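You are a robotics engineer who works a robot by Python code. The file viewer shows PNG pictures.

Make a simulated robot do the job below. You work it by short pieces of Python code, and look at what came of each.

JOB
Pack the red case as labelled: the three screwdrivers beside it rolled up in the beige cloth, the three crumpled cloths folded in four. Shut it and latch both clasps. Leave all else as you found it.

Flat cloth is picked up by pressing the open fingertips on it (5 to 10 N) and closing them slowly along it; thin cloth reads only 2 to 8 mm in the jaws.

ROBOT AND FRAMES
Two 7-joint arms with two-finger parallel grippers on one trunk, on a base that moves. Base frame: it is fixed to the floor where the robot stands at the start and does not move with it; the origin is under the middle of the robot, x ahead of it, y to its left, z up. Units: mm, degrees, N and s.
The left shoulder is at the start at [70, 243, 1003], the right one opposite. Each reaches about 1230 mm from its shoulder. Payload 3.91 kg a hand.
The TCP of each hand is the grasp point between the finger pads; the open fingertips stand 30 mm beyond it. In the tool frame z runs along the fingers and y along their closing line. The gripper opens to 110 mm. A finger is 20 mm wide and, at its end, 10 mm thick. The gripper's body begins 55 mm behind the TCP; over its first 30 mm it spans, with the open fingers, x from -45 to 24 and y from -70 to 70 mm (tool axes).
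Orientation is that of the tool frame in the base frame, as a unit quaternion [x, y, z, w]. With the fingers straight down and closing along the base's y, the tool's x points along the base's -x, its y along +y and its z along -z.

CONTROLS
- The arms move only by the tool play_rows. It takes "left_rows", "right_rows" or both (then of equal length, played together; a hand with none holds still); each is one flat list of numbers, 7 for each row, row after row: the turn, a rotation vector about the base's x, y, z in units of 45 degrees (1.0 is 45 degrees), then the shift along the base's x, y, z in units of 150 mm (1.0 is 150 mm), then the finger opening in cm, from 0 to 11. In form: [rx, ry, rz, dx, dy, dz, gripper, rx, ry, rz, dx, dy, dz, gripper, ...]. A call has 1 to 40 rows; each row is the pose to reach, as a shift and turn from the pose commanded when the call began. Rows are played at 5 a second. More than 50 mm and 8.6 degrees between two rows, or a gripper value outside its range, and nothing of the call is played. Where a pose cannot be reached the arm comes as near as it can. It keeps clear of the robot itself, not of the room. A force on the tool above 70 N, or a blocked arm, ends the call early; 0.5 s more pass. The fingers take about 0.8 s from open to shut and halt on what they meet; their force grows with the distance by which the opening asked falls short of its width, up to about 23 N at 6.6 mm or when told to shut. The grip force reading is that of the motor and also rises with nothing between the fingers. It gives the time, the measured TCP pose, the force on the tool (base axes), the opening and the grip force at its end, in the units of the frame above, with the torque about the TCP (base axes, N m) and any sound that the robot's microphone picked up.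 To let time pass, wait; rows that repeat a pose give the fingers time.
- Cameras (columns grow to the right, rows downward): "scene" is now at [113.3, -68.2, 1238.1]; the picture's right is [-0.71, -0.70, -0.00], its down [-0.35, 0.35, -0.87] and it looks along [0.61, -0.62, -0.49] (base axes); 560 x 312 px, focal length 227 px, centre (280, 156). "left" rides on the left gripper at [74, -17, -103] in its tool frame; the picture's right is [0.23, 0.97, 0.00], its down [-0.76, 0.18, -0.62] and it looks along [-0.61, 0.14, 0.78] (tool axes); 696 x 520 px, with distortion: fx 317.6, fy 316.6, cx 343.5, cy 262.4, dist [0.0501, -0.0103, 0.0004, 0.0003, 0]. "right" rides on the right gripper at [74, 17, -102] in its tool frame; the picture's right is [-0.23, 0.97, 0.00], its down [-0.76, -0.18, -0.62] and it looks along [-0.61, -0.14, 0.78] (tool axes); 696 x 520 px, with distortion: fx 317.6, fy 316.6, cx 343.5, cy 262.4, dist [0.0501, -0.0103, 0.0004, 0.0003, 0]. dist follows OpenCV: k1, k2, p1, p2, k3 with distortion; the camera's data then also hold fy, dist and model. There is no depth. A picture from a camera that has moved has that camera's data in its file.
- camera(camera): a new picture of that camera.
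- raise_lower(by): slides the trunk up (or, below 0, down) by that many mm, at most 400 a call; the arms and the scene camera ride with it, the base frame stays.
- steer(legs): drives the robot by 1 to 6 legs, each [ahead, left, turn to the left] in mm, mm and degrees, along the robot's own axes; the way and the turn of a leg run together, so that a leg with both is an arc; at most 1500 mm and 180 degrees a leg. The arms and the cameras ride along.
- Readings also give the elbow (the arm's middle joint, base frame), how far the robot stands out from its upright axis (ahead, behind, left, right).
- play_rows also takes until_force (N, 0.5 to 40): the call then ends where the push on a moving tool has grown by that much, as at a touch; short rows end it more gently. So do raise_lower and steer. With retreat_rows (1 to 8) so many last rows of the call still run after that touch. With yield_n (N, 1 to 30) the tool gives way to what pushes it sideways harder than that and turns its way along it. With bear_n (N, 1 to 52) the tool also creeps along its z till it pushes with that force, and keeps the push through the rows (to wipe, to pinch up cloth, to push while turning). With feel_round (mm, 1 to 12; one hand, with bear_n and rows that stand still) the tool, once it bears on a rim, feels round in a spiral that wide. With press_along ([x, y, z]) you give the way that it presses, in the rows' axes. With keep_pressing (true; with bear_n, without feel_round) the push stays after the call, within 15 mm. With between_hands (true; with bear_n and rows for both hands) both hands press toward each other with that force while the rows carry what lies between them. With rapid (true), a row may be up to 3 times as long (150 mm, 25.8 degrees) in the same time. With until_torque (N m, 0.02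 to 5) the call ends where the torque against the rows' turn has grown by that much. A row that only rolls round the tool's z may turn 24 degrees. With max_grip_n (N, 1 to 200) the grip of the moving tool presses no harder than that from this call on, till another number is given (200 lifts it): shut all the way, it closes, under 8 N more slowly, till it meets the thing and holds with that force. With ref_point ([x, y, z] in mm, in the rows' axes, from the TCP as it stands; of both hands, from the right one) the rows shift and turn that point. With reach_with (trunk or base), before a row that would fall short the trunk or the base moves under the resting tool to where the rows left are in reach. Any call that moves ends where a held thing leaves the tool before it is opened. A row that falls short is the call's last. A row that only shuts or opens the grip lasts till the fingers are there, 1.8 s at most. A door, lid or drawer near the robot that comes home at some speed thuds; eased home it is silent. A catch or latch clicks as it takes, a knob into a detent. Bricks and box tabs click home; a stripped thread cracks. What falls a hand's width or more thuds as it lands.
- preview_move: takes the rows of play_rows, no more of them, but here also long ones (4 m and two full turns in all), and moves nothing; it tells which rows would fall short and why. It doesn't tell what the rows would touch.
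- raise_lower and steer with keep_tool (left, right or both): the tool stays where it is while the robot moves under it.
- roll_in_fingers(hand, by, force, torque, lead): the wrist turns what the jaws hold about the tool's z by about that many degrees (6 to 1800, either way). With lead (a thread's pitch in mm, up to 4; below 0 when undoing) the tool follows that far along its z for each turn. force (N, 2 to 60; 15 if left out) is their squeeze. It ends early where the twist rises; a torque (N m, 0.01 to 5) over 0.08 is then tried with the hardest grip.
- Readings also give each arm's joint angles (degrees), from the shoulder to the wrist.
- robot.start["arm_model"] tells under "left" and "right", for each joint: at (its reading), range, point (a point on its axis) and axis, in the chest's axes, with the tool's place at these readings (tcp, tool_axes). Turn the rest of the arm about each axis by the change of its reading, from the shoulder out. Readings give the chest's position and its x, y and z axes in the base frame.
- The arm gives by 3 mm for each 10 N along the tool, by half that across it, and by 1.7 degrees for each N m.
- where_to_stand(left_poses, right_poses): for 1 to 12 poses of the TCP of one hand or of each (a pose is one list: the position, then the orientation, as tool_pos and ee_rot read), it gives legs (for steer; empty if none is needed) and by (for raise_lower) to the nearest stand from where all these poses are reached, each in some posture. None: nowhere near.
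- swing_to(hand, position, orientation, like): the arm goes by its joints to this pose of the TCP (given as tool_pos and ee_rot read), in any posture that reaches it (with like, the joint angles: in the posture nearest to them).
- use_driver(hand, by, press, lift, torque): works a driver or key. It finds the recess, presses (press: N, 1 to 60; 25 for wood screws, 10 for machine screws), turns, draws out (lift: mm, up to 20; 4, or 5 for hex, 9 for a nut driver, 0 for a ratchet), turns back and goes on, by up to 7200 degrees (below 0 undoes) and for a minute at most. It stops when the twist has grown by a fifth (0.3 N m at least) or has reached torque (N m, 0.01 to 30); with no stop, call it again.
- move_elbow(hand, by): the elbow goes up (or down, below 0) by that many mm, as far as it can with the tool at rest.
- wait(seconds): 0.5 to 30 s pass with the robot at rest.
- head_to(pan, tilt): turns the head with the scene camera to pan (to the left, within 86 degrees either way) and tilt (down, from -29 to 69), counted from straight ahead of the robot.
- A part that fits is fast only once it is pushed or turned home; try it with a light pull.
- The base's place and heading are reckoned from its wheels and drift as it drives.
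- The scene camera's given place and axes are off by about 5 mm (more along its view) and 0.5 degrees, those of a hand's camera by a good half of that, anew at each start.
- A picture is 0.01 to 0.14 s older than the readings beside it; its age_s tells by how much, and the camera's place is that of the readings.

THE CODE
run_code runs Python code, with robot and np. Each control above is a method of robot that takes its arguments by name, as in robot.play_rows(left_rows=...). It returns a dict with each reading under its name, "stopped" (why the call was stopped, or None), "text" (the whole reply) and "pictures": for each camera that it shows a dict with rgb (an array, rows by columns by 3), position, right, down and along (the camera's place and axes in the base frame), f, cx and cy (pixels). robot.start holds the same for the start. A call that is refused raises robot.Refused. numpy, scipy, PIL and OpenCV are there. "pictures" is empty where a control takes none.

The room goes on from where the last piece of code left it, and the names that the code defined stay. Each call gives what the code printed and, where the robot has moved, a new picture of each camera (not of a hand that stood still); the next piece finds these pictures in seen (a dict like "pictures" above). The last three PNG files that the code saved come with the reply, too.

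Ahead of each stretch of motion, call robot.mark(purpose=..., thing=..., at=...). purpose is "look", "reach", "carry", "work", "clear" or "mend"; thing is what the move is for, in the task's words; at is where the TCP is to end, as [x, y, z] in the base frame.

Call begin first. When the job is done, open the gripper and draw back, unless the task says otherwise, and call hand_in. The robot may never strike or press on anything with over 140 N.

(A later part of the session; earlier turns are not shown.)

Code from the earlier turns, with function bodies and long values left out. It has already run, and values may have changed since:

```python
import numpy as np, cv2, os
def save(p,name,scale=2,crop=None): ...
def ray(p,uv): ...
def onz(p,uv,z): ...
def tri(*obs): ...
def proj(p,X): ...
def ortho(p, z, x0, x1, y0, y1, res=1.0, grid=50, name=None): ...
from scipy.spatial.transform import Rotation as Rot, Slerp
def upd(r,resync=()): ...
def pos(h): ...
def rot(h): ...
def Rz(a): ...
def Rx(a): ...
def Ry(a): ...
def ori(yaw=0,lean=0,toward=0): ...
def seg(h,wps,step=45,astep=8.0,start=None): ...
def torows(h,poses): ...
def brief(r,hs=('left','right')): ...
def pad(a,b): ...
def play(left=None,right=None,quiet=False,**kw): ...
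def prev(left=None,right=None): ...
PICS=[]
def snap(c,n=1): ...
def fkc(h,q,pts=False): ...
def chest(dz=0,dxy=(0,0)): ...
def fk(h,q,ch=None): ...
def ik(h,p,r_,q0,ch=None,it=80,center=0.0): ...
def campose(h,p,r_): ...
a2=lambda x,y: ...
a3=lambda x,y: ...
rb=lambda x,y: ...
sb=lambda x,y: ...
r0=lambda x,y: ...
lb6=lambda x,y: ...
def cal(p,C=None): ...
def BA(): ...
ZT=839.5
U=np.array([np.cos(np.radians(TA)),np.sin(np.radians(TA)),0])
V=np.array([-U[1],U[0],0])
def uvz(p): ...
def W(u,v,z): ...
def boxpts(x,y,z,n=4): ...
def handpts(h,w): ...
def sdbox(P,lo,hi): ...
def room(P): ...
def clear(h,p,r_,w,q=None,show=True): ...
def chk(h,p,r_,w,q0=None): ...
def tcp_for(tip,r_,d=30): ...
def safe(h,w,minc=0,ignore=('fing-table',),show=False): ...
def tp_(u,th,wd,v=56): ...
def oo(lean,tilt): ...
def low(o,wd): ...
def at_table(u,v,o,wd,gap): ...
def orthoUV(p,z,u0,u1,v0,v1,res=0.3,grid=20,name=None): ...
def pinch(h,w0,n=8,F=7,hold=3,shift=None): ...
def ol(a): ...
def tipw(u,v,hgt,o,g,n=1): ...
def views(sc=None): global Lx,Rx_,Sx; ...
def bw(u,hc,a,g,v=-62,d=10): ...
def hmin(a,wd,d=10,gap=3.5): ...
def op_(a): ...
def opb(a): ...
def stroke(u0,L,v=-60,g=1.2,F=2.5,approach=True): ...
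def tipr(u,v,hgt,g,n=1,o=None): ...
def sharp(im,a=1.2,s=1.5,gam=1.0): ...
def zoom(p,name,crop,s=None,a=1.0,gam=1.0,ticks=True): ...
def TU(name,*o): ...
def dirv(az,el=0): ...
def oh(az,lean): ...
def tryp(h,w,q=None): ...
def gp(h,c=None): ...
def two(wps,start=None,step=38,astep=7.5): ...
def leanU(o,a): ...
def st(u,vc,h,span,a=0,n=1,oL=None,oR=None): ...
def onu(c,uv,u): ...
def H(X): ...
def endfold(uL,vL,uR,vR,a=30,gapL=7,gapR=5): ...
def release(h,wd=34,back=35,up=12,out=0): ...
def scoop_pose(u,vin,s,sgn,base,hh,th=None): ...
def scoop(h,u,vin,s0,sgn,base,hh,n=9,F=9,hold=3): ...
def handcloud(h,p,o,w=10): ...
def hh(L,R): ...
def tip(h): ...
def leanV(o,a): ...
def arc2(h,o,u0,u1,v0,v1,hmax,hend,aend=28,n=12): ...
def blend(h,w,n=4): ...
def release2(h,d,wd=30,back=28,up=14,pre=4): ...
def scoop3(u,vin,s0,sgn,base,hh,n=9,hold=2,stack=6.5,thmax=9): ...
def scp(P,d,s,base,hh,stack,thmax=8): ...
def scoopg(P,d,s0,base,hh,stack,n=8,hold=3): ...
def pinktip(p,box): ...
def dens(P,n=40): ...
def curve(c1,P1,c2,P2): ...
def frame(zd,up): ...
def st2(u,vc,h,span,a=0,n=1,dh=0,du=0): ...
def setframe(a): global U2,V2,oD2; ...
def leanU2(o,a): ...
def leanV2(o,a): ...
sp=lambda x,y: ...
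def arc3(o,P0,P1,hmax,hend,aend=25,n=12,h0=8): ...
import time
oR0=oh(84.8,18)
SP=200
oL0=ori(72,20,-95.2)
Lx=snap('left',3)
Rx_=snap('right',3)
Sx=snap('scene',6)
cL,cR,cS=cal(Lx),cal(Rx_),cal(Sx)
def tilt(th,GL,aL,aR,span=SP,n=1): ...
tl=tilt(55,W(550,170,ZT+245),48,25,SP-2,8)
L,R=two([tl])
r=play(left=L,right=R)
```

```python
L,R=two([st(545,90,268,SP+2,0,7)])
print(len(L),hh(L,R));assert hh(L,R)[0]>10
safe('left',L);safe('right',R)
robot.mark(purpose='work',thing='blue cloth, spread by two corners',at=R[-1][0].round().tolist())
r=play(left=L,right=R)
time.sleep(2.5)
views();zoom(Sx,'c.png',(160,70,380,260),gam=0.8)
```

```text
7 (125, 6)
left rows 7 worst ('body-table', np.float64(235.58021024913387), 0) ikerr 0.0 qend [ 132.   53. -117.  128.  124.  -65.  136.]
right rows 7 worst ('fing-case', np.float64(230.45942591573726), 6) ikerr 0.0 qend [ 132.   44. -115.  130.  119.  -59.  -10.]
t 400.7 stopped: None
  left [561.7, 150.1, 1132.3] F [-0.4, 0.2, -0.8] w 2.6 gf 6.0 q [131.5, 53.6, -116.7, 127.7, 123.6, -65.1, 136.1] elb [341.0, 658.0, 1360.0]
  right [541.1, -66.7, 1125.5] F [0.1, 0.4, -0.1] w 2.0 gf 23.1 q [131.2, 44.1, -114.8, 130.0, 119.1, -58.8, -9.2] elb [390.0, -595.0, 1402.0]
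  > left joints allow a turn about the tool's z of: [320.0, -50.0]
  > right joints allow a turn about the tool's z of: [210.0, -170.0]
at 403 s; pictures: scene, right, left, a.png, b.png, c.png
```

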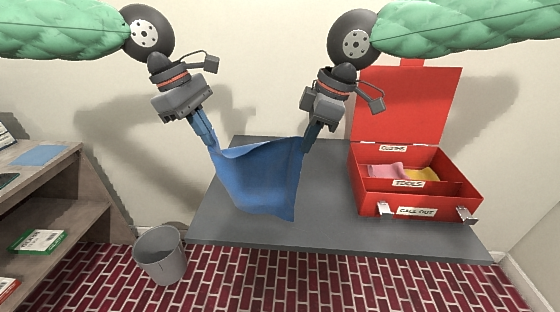

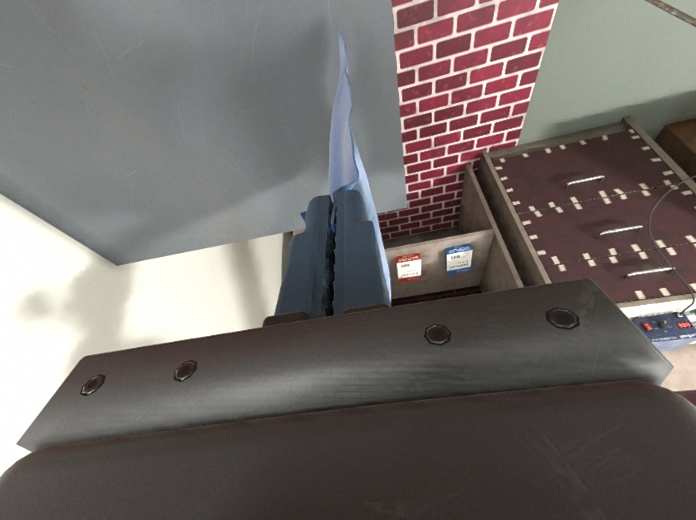

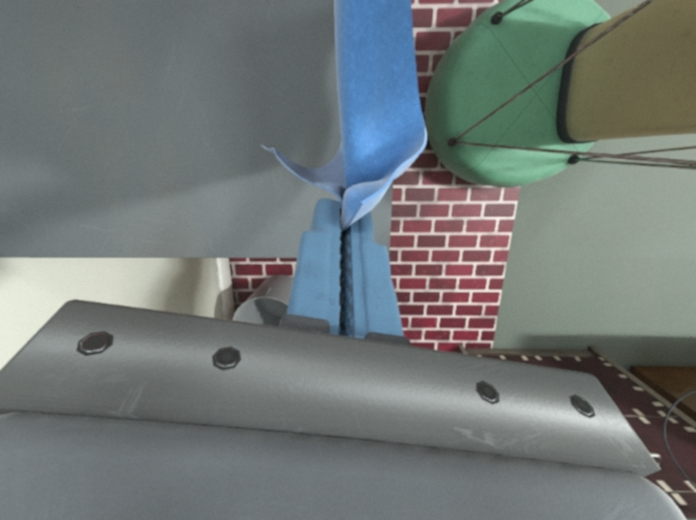

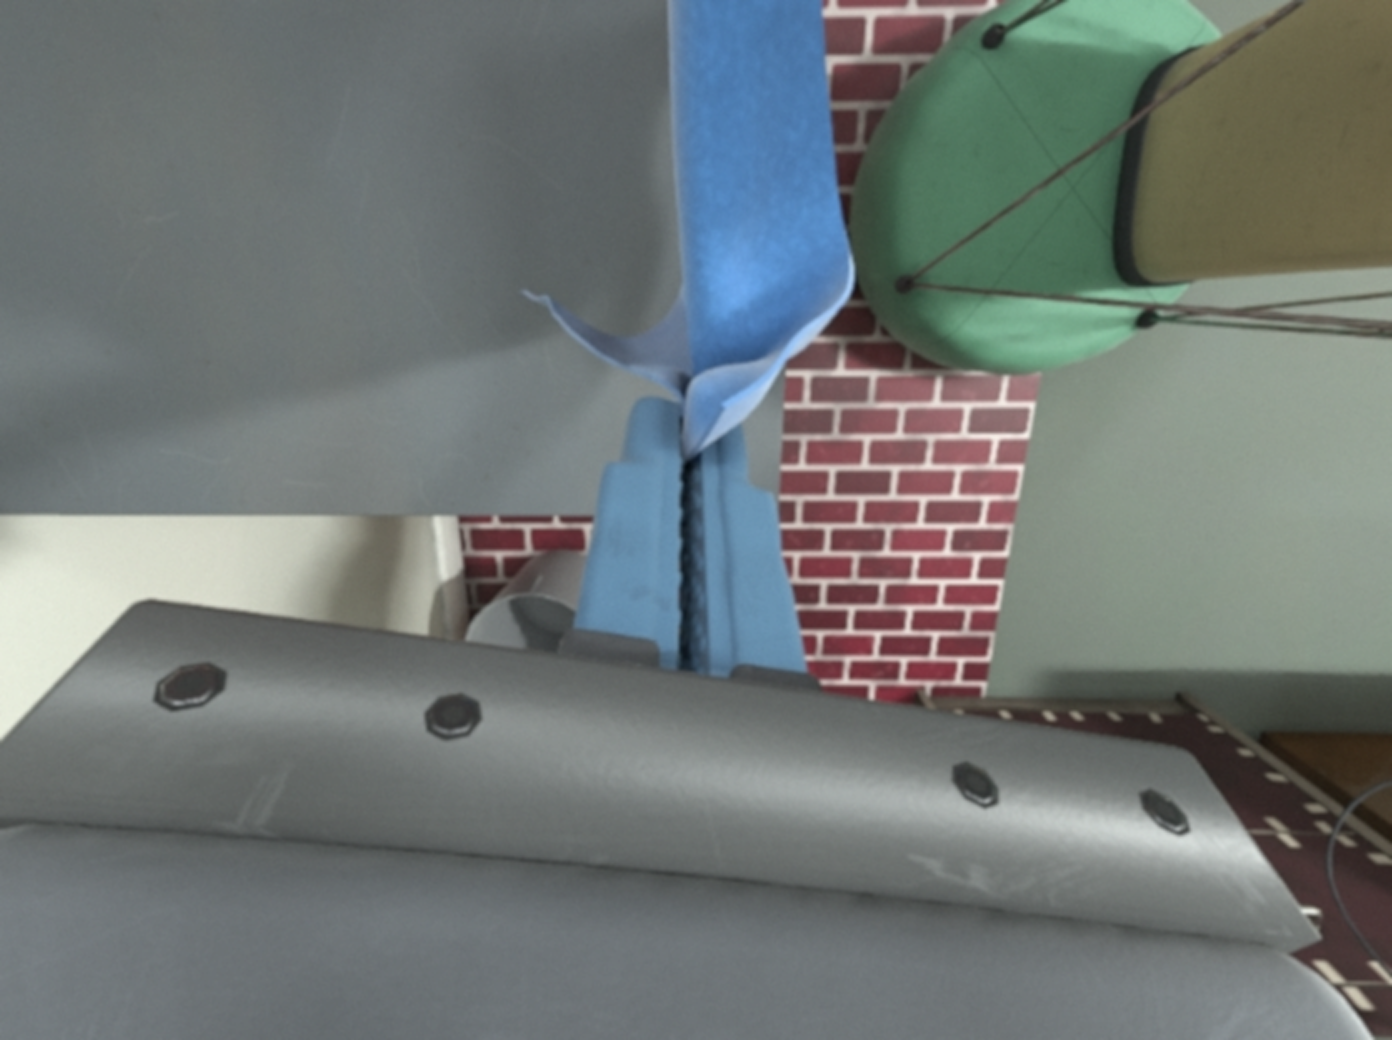

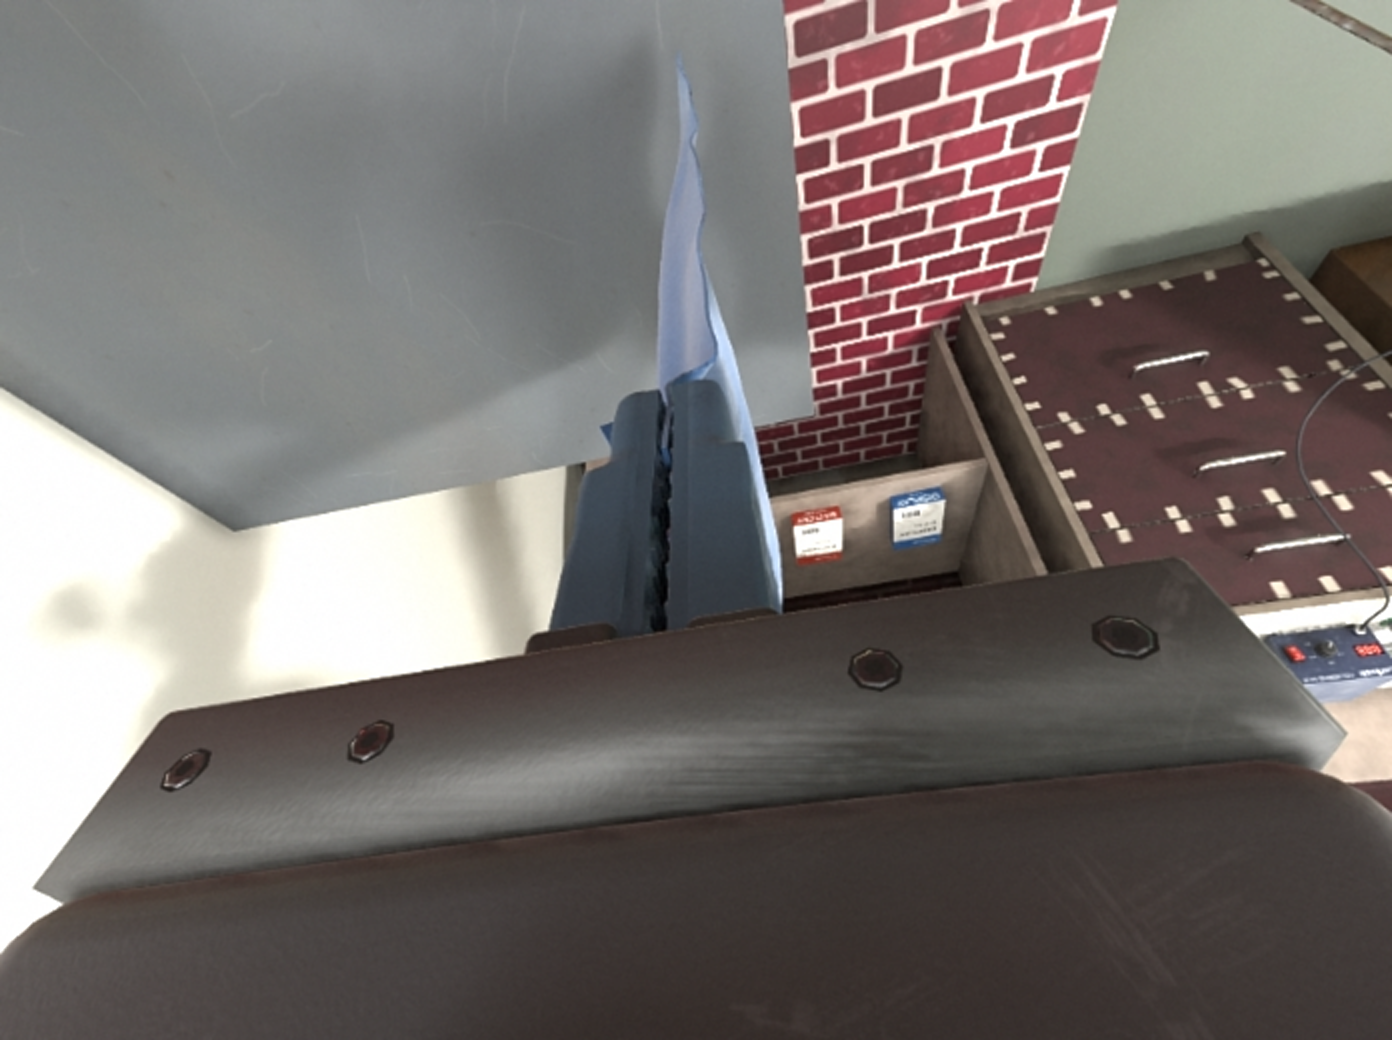

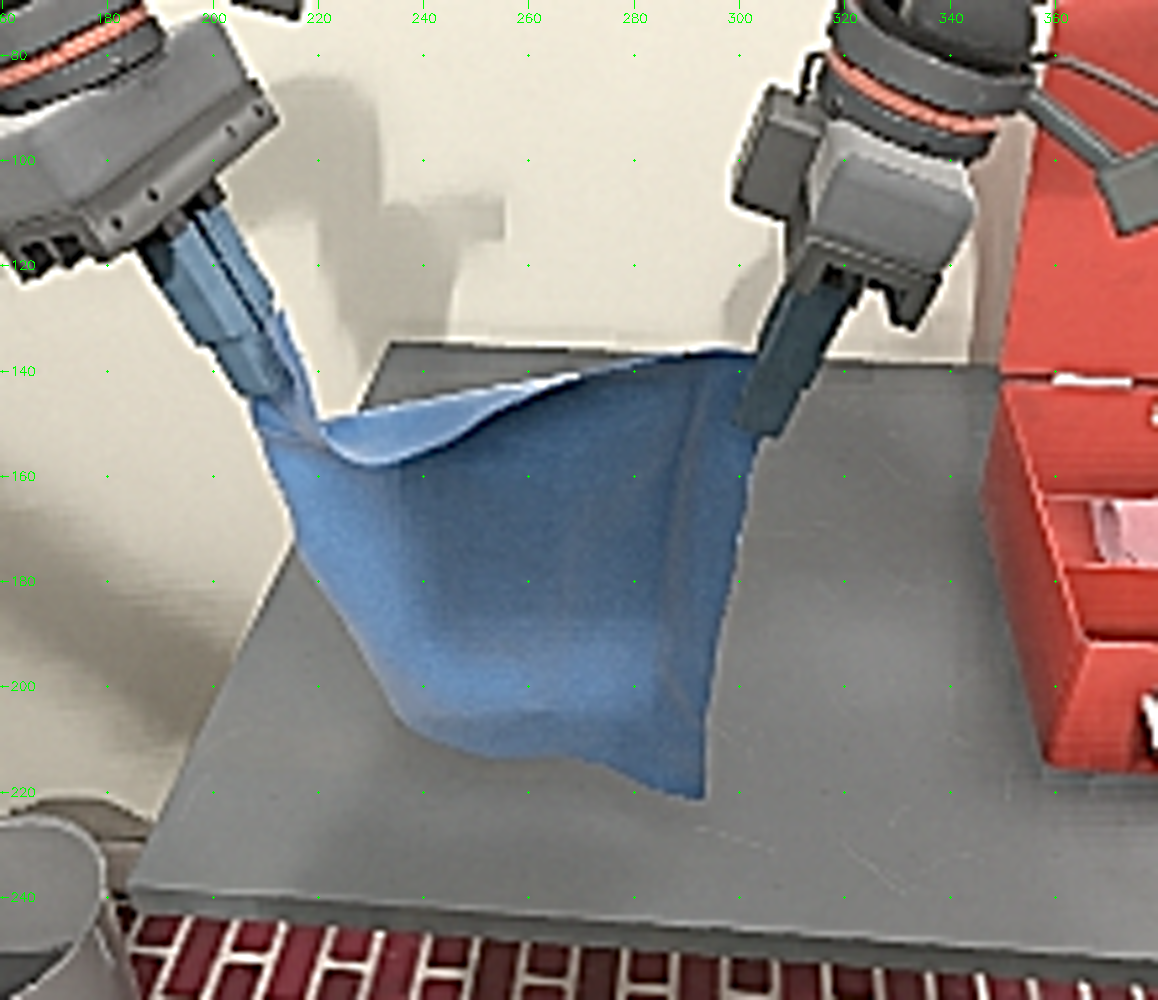

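```python
Lx=snap('left',3);Rx_=snap('right',3);Sx=snap('scene',6)
cL,cR,cS=cal(Lx),cal(Rx_),cal(Sx)
C=TU('C',(cL,(262,146)),(cR,(300,212)))
print(proj(cS,C))
TU('D',(cS,(293,221)),(cR,(339.5,28)))
for hh_ in (40,55):
    print(hh_,[H(onz(cL,px,ZT+hh_))[:2].tolist() for px in [(342,143),(335,158),(322,168),(308,170),(290,163),(275,150),(262,146)]])
zoom(Lx,'a.png',(250,110,370,230),gam=1.0)
zoom(Sx,'c.png',(200,120,315,230),gam=0.7)
```

```text
C uvh [624.  154.3  91.9] [1.0, 1.0]
[[243.07636848 179.36563934]]
D uvh [535.6   5.6  32.4] [0.3, 0.3]
40 [[547.8, 149.6], [555.6, 165.0], [570.3, 175.6], [586.0, 177.8], [605.7, 170.4], [621.3, 156.9], [635.1, 152.9]]
55 [[547.8, 150.2], [555.3, 165.0], [569.4, 175.1], [584.5, 177.2], [603.4, 170.1], [618.3, 157.2], [631.6, 153.3]]
at 403 s; pictures: a.png, c.png
```

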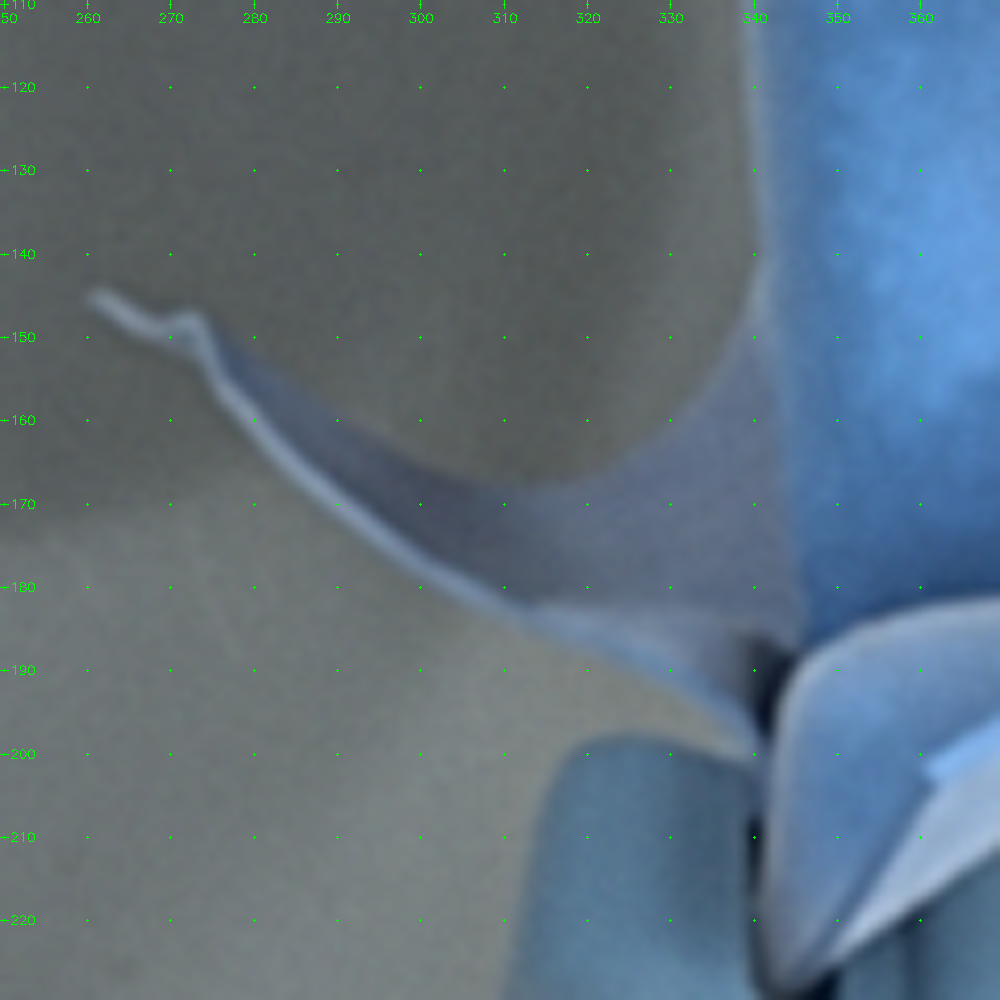

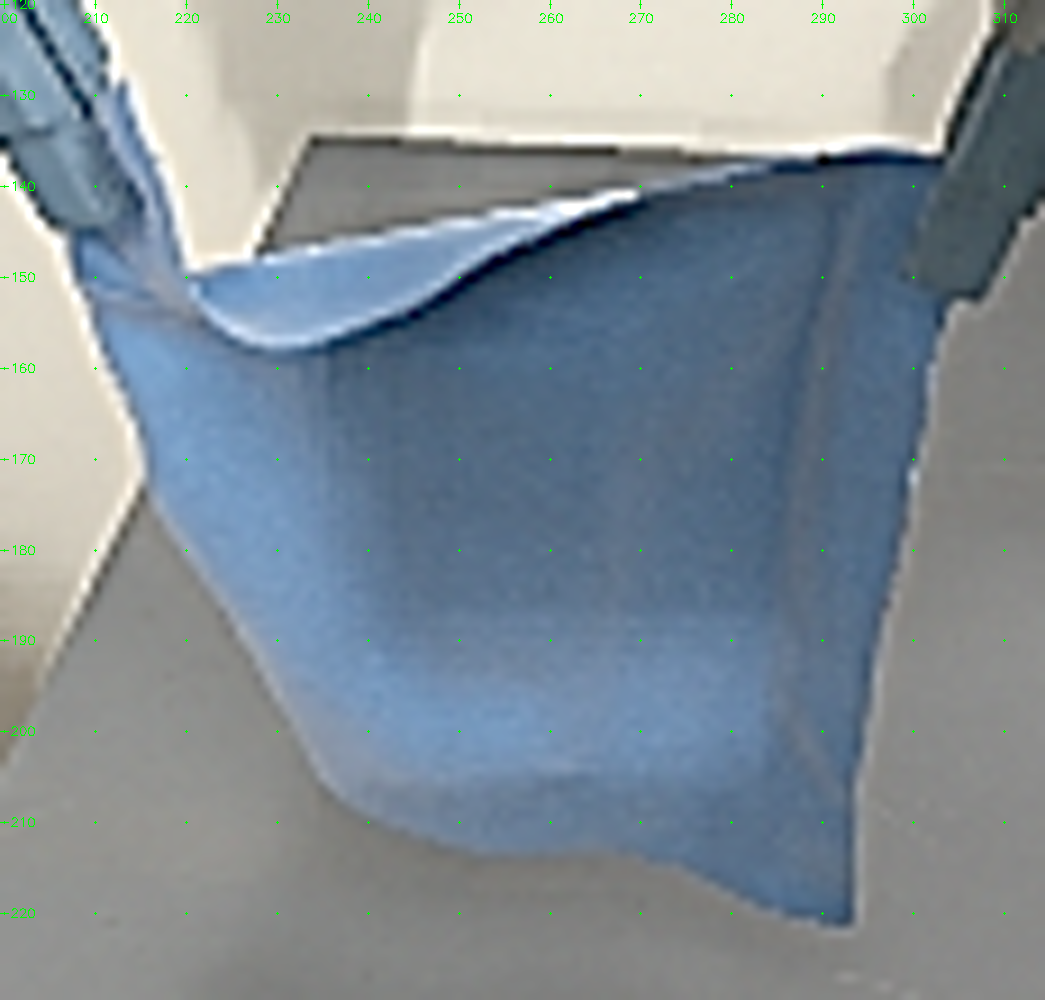

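```python
for i in range(len(PICS)-12,len(PICS)):
    p=PICS[i];print(i,p['cam'],H(p['position']))
TS=[p for p in PICS[-12:] if p['cam']=='scene'][-3];TR=[p for p in PICS[-12:] if p['cam']=='right'][-3];TL=[p for p in PICS[-12:] if p['cam']=='left'][-3]
cs=cal(TS)
Bp=TS['tools']['right'][0]+TS['tools']['right'][1].apply([0,0,3]);print(H(Bp))
for u in (520,550,580,610):
    X=onu(cs,(262,191),u);print(u,H(X),np.linalg.norm(X-Bp).round(),proj(cal(TR),X).round(),proj(cal(TL),X).round())
zoom(TS,'c.png',(215,130,305,200),gam=0.7)
zoom(TR,'b.png',(270,60,420,310),gam=1.0)
```

```text
284 left [545.7 164.5 414.3]
285 right [ 527.5 -117.8  359.9]
286 scene [138.3  13.4 529. ]
287 left [550.5 262.9 362. ]
288 right [533.3  -0.7 536.5]
289 scene [137.9  15.  530.8]
290 left [545.5 164.6 414.6]
291 right [ 528.5 -118.6  360.2]
292 scene [138.4  13.4 529.1]
293 left [545.5 164.6 414.6]
294 right [ 528.5 -118.6  360.2]
295 scene [138.4  13.4 529.1]
[549.9  59.2 423.1]
520 [520.   82.5 153.5] 272.0 [[380. 143.]] [[381. 200.]]
550 [550.   88.2 124. ] 300.0 [[356. 148.]] [[345. 226.]]
580 [580.   93.9  94.6] 332.0 [[334. 153.]] [[315. 249.]]
610 [610.   99.6  65.1] 365.0 [[316. 157.]] [[288. 268.]]
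at 403 s; pictures: c.png, b.png
```

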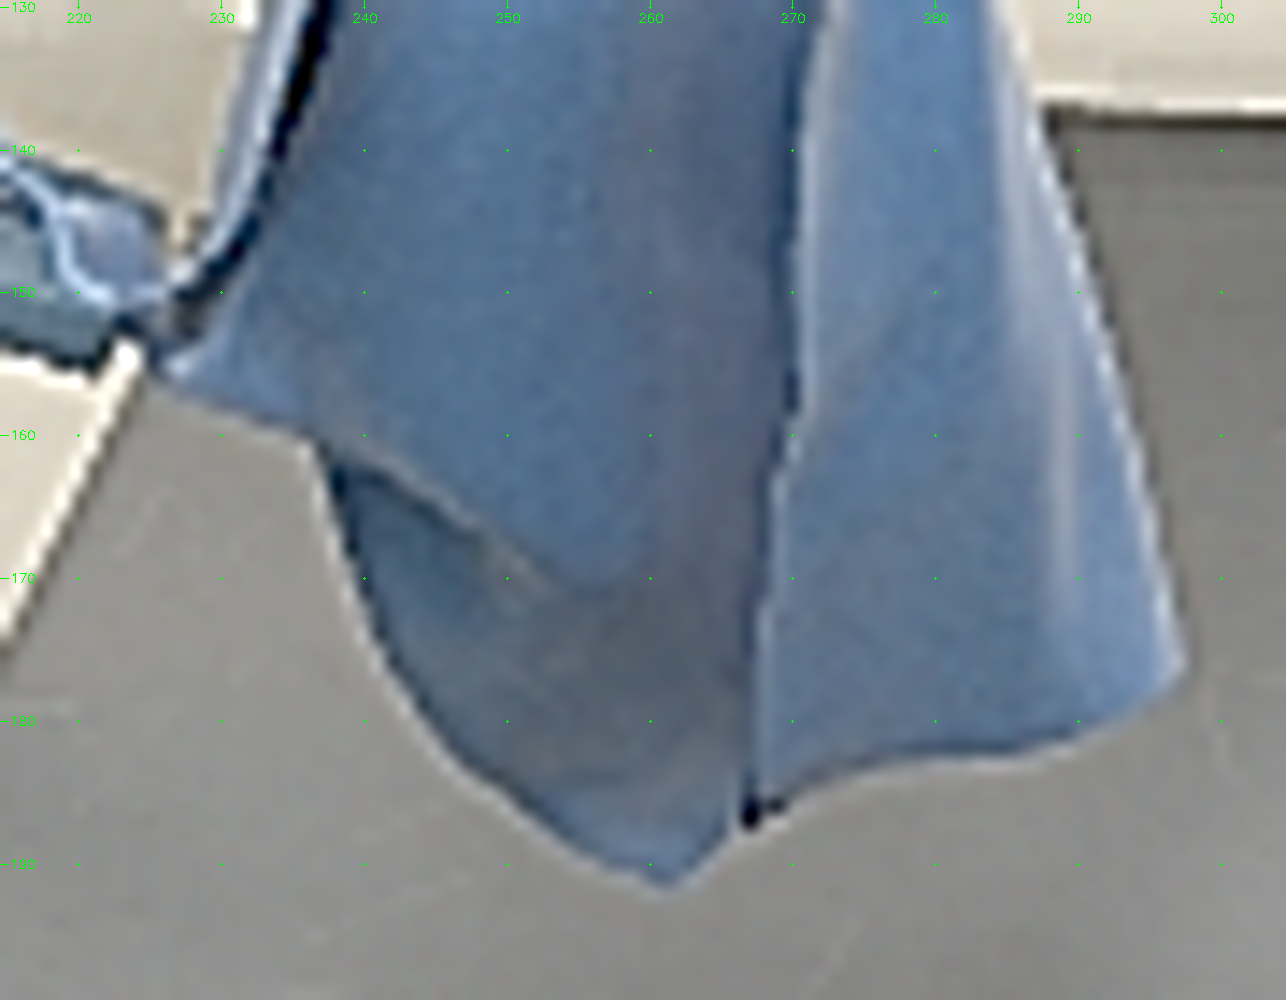

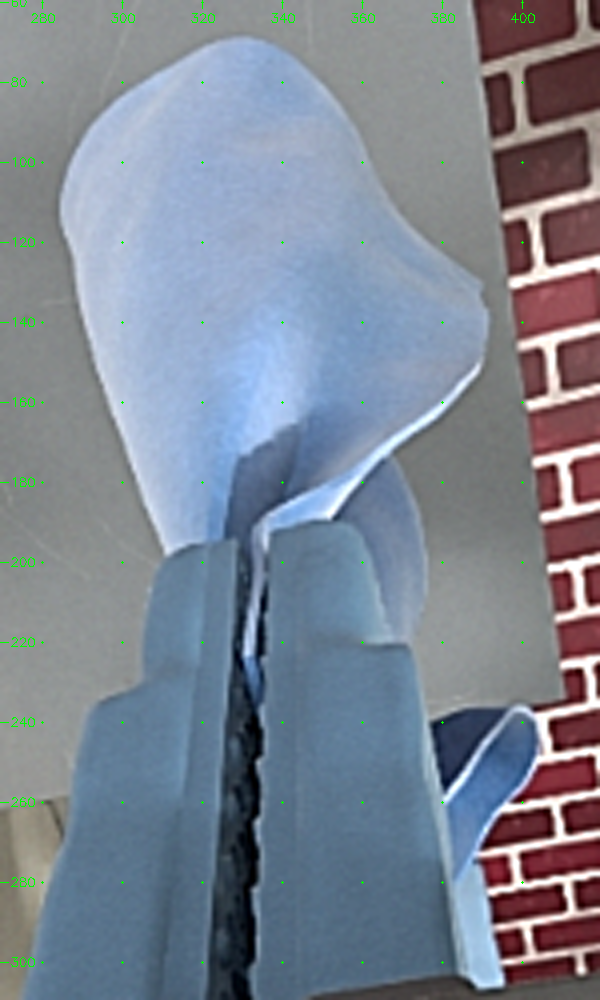

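```python
for yaw,ln,a in [(72,20,0),(72,20,25),(72,20,40),(85,30,25),(85,35,35),(95,35,20),(100,45,20),(100,45,35),(110,50,25)]:
    o=leanU(ori(yaw,ln,-95.2),a)
    s=st(545,125,262,SP+2);s=(s[0],s[1],o,s[3],3)
    L,R=two([s]);print(yaw,ln,a,len(L),tryp('left',L),hh(L,R))
```

```text
72 20 0 3 (array([ 132.,   57., -118.,  128.,  123.,  -68.,  133.]), 0, 'body-table', 321, 1, array([ 320.,  682., 1341.])) (125, 0)
72 20 25 4 (array([ 136.,   63., -120.,  139.,   98.,  -55.,  142.]), 0, 'body-table', 296, 7, array([ 275.,  711., 1326.])) (124, 3)
72 20 40 6 (array([ 136.,   66., -122.,  143.,   76.,  -51.,  151.]), 30, 'body-table', 278, 10, array([ 256.,  726., 1307.])) (123, 4)
85 30 25 4 (array([ 134.,   67., -119.,  138.,  104.,  -48.,  146.]), 0, 'body-table', 283, 6, array([ 255.,  731., 1291.])) (135, 0)
85 35 35 5 (array([ 132.,   72., -119.,  141.,   95.,  -41.,  144.]), 0, 'body-table', 265, 7, array([ 232.,  748., 1259.])) (136, 0)
95 35 20 4 (array([ 132.,   68., -119.,  135.,  113.,  -48.,  149.]), 0, 'body-table', 286, 4, array([ 255.,  734., 1283.])) (139, 0)
100 45 20 5 (array([ 128.,   72., -117.,  134.,  122.,  -43.,  143.]), 0, 'body-table', 276, 5, array([ 242.,  747., 1251.])) (142, 0)
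100 45 35 6 (array([ 128.,   75., -118.,  139.,  108.,  -34.,  143.]), 0, 'body-table', 256, 6, array([ 218.,  758., 1232.])) (140, 0)
110 50 25 6 (array([ 126.,   74., -118.,  135.,  125.,  -38.,  145.]), 0, 'body-table', 270, 5, array([ 228.,  754., 1234.])) (142, 0)
at 403 s; pictures: none, as the robot has not moved
```

```python
oL2=leanU(ori(100,42,-95.2),25)
s=st(545,130,264,SP+3);s=(s[0],s[1],oL2,s[3],5)
L,R=two([s]);assert hh(L,R)[0]>10
safe('left',L);safe('right',R)
r=play(left=L,right=R)
time.sleep(2.5)
views();zoom(Sx,'c.png',(140,70,360,260),gam=0.8)
```

```text
left rows 5 worst ('body-table', np.float64(275.31653721662946), 4) ikerr 0.0 qend [ 130.   72. -118.  136.  115.  -42.  146.]
right rows 5 worst ('fing-case', np.float64(235.70896445642154), 0) ikerr 0.1 qend [ 131.   39. -114.  129.  119.  -57.   -7.]
t 404.5 stopped: None
  left [557.3, 200.9, 1119.9] F [-0.4, -0.1, -0.4] w 2.6 gf 6.1 q [128.8, 72.3, -118.2, 135.8, 114.8, -41.8, 145.9] elb [233.0, 748.0, 1250.0]
  right [545.8, -27.4, 1121.2] F [0.4, 0.1, 0.2] w 2.0 gf 22.9 q [130.5, 39.2, -114.4, 128.3, 118.9, -56.5, -6.7] elb [415.0, -558.0, 1416.0]
  > left joints allow a turn about the tool's z of: [320.0, -30.0]
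  > right joints allow a turn about the tool's z of: [210.0, -170.0]
at 407 s; pictures: scene, right, left, a.png, b.png, c.png
```

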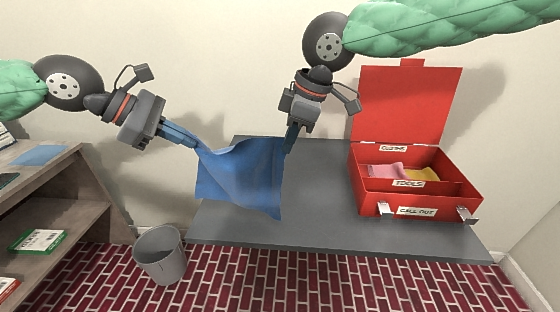

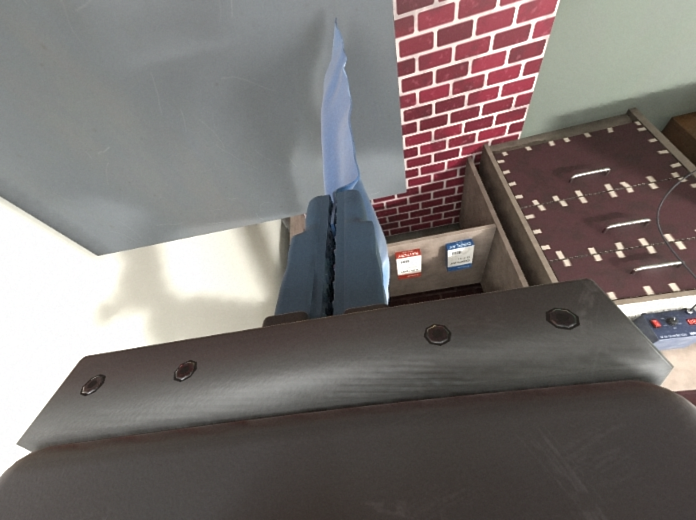

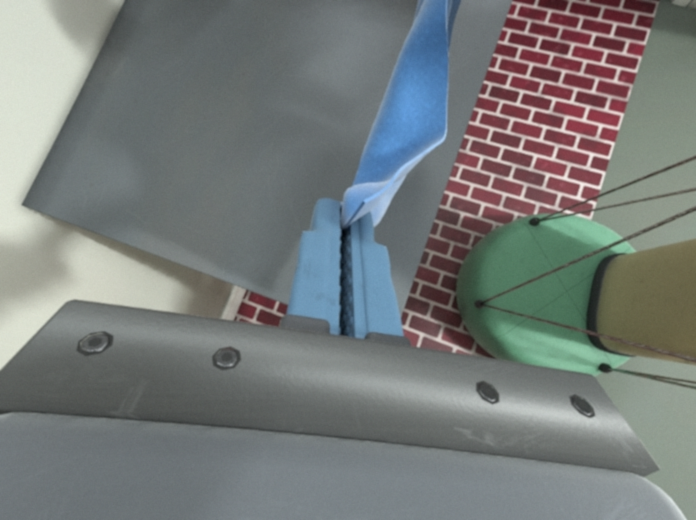

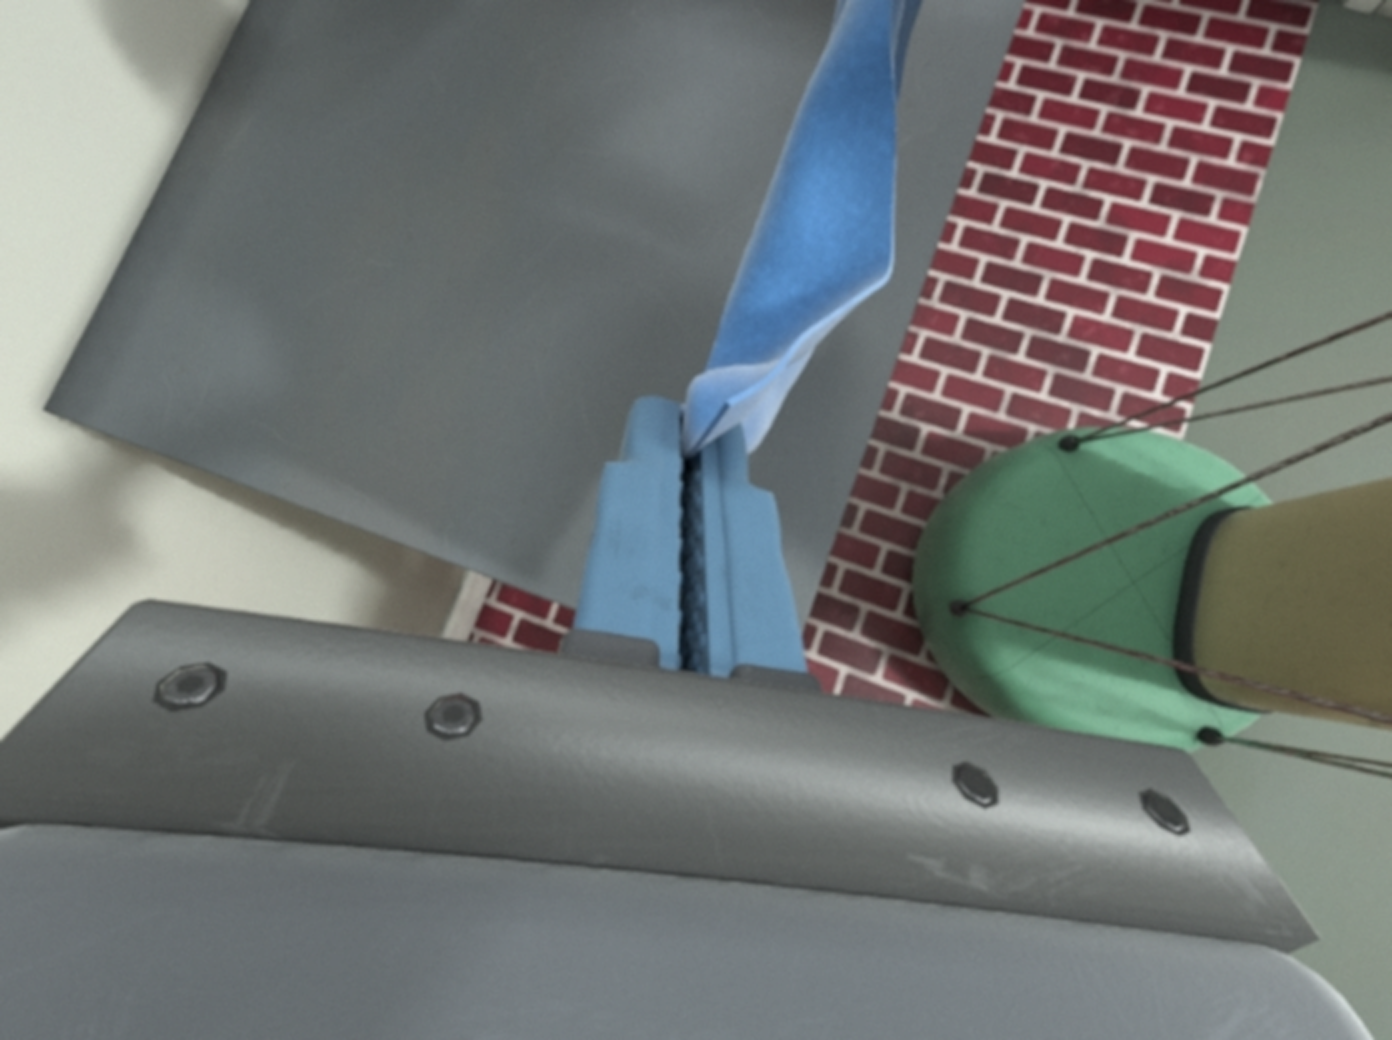

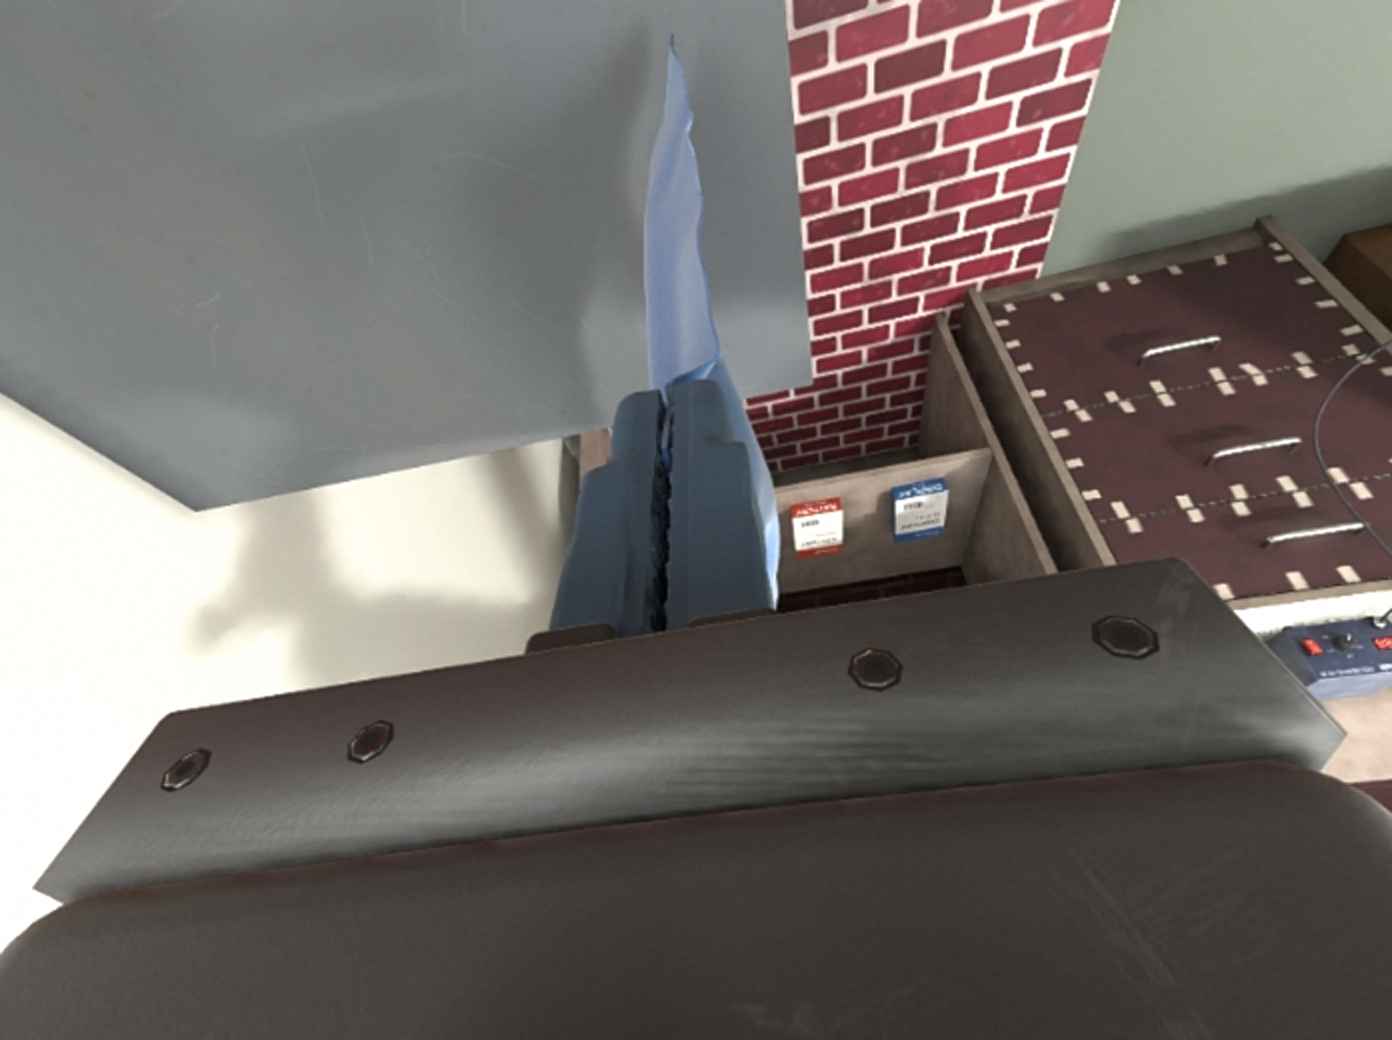

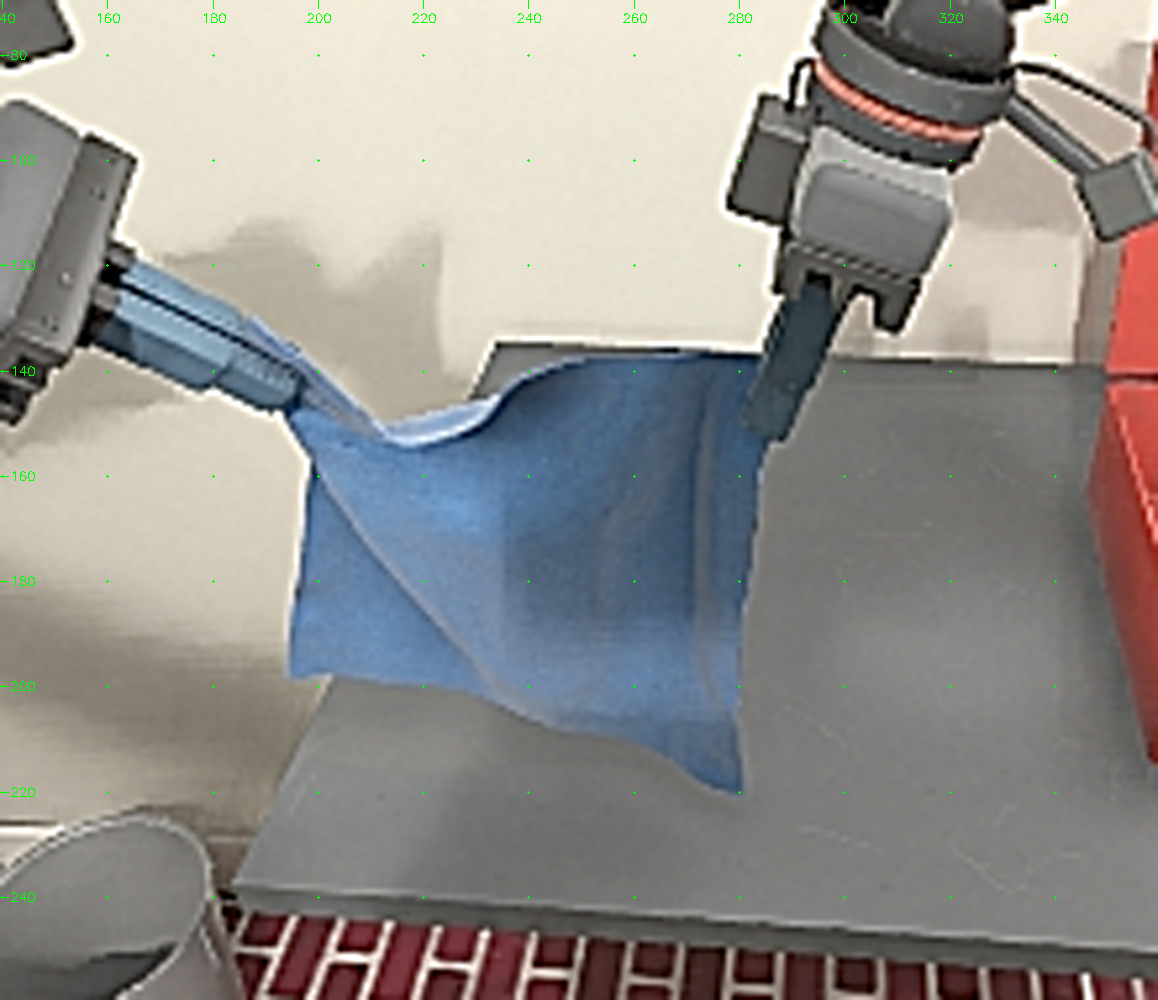

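```python
cL,cR,cS=cal(Lx),cal(Rx_),cal(Sx)
for u in(545,565,585,605):
    X=onu(cS,(194,198.5),u);print(H(X),np.linalg.norm(X-gp('left')).round(),proj(cL,X).round(),proj(cR,X).round())
TU('D',(cS,(280.5,221)),(cR,(336,17)))
def st3(u,vc,h,span,oL,aR,dh=0,du=0,n=1):
    s=st2(u,vc,h,span,aR,n,dh,du);return (s[0],s[1],oL,s[3],n)
oLa=leanU(ori(100,42,-95.2),18);oLb=leanU(ori(92,36,-95.2),5);oLc=leanU(ori(82,28,-95.2),-3)
drag=[st3(560,102,238,SP+3,oL2,0,14,0,2),st3(610,97,205,SP+3,oLa,0,14,-4,2),st3(695,95,152,SP+3,oLb,-5,10,-10,3),st3(770,95,100,SP+3,oLc,-5,8,-14,3)]
L,R=two(drag);print(len(L),hh(L,R))
safe('left',L);safe('right',R)
```

```text
[545.  270.9  84.8] 183.0 [[346. 307.]] [[374. 235.]]
[565.  283.8  63.1] 209.0 [[326. 312.]] [[360. 231.]]
[585.  296.6  41.4] 235.0 [[309. 317.]] [[347. 228.]]
[605.  309.5  19.7] 263.0 [[293. 321.]] [[336. 225.]]
D uvh [537.5  39.2  25.3] [0.6, 0.6]
10 (150, 9)
left rows 10 worst ('body-table', np.float64(146.32292323926583), 9) ikerr 0.0 qend [ 109.   42. -118.  100.  127.  -56.  124.]
right rows 10 worst ('cam-lid', np.float64(84.52249386699421), 9) ikerr 0.0 qend [ 111.   36. -119.  101.  119.  -58.  -32.]
at 407 s; pictures: none, as the robot has not moved
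```

```python
drag=[st3(545,88,252,SP+3,oL2,0,22,-6,3),st3(565,86,228,SP+3,oL2,0,22,-8,2),st3(612,86,200,SP+3,oLa,0,18,-10,2),st3(695,86,150,SP+3,oLb,-5,12,-12,3),st3(768,86,100,SP+3,oLc,-5,8,-14,3)]
a=drag[-1];print(H(a[0]),H(a[1]))
```

```text
[761.  187.5  96. ] [775.  -15.5 104. ]
at 407 s; pictures: none, as the robot has not moved
```

```python
L,R=two(drag);print(len(L),hh(L,R));assert hh(L,R)[0]>10
safe('left',L);safe('right',R)
robot.mark(purpose='work',thing='blue cloth, lay flat for the first fold',at=R[-1][0].round().tolist())
r=play(left=L,right=R)
time.sleep(1.5)
views();zoom(Sx,'c.png',(190,110,340,230),gam=0.8)
```

```text
13 (150, 12)
left rows 13 worst ('body-table', np.float64(146.32292323926583), 12) ikerr 0.0 qend [ 109.   42. -118.  100.  127.  -56.  125.]
right rows 13 worst ('cam-lid', np.float64(83.17565879711107), 12) ikerr 0.3 qend [ 112.   37. -119.  101.  119.  -58.  -32.]
t 410.9 stopped: None
  left [778.9, 130.8, 957.6] F [-0.3, -0.1, -0.7] w 2.6 gf 6.0 q [108.9, 42.0, -117.9, 100.1, 126.5, -56.0, 124.6] elb [477.0, 580.0, 1262.0]
  right [772.2, -92.9, 960.6] F [-0.1, 0.2, 0.0] w 2.0 gf 23.2 q [111.4, 36.6, -119.2, 101.3, 118.8, -58.0, -32.1] elb [499.0, -539.0, 1290.0]
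  > left joints allow a turn about the tool's z of: [300.0, -70.0]
  > right joints allow a turn about the tool's z of: [220.0, -140.0]
at 411 s; pictures: scene, right, left, a.png, b.png, c.png
```

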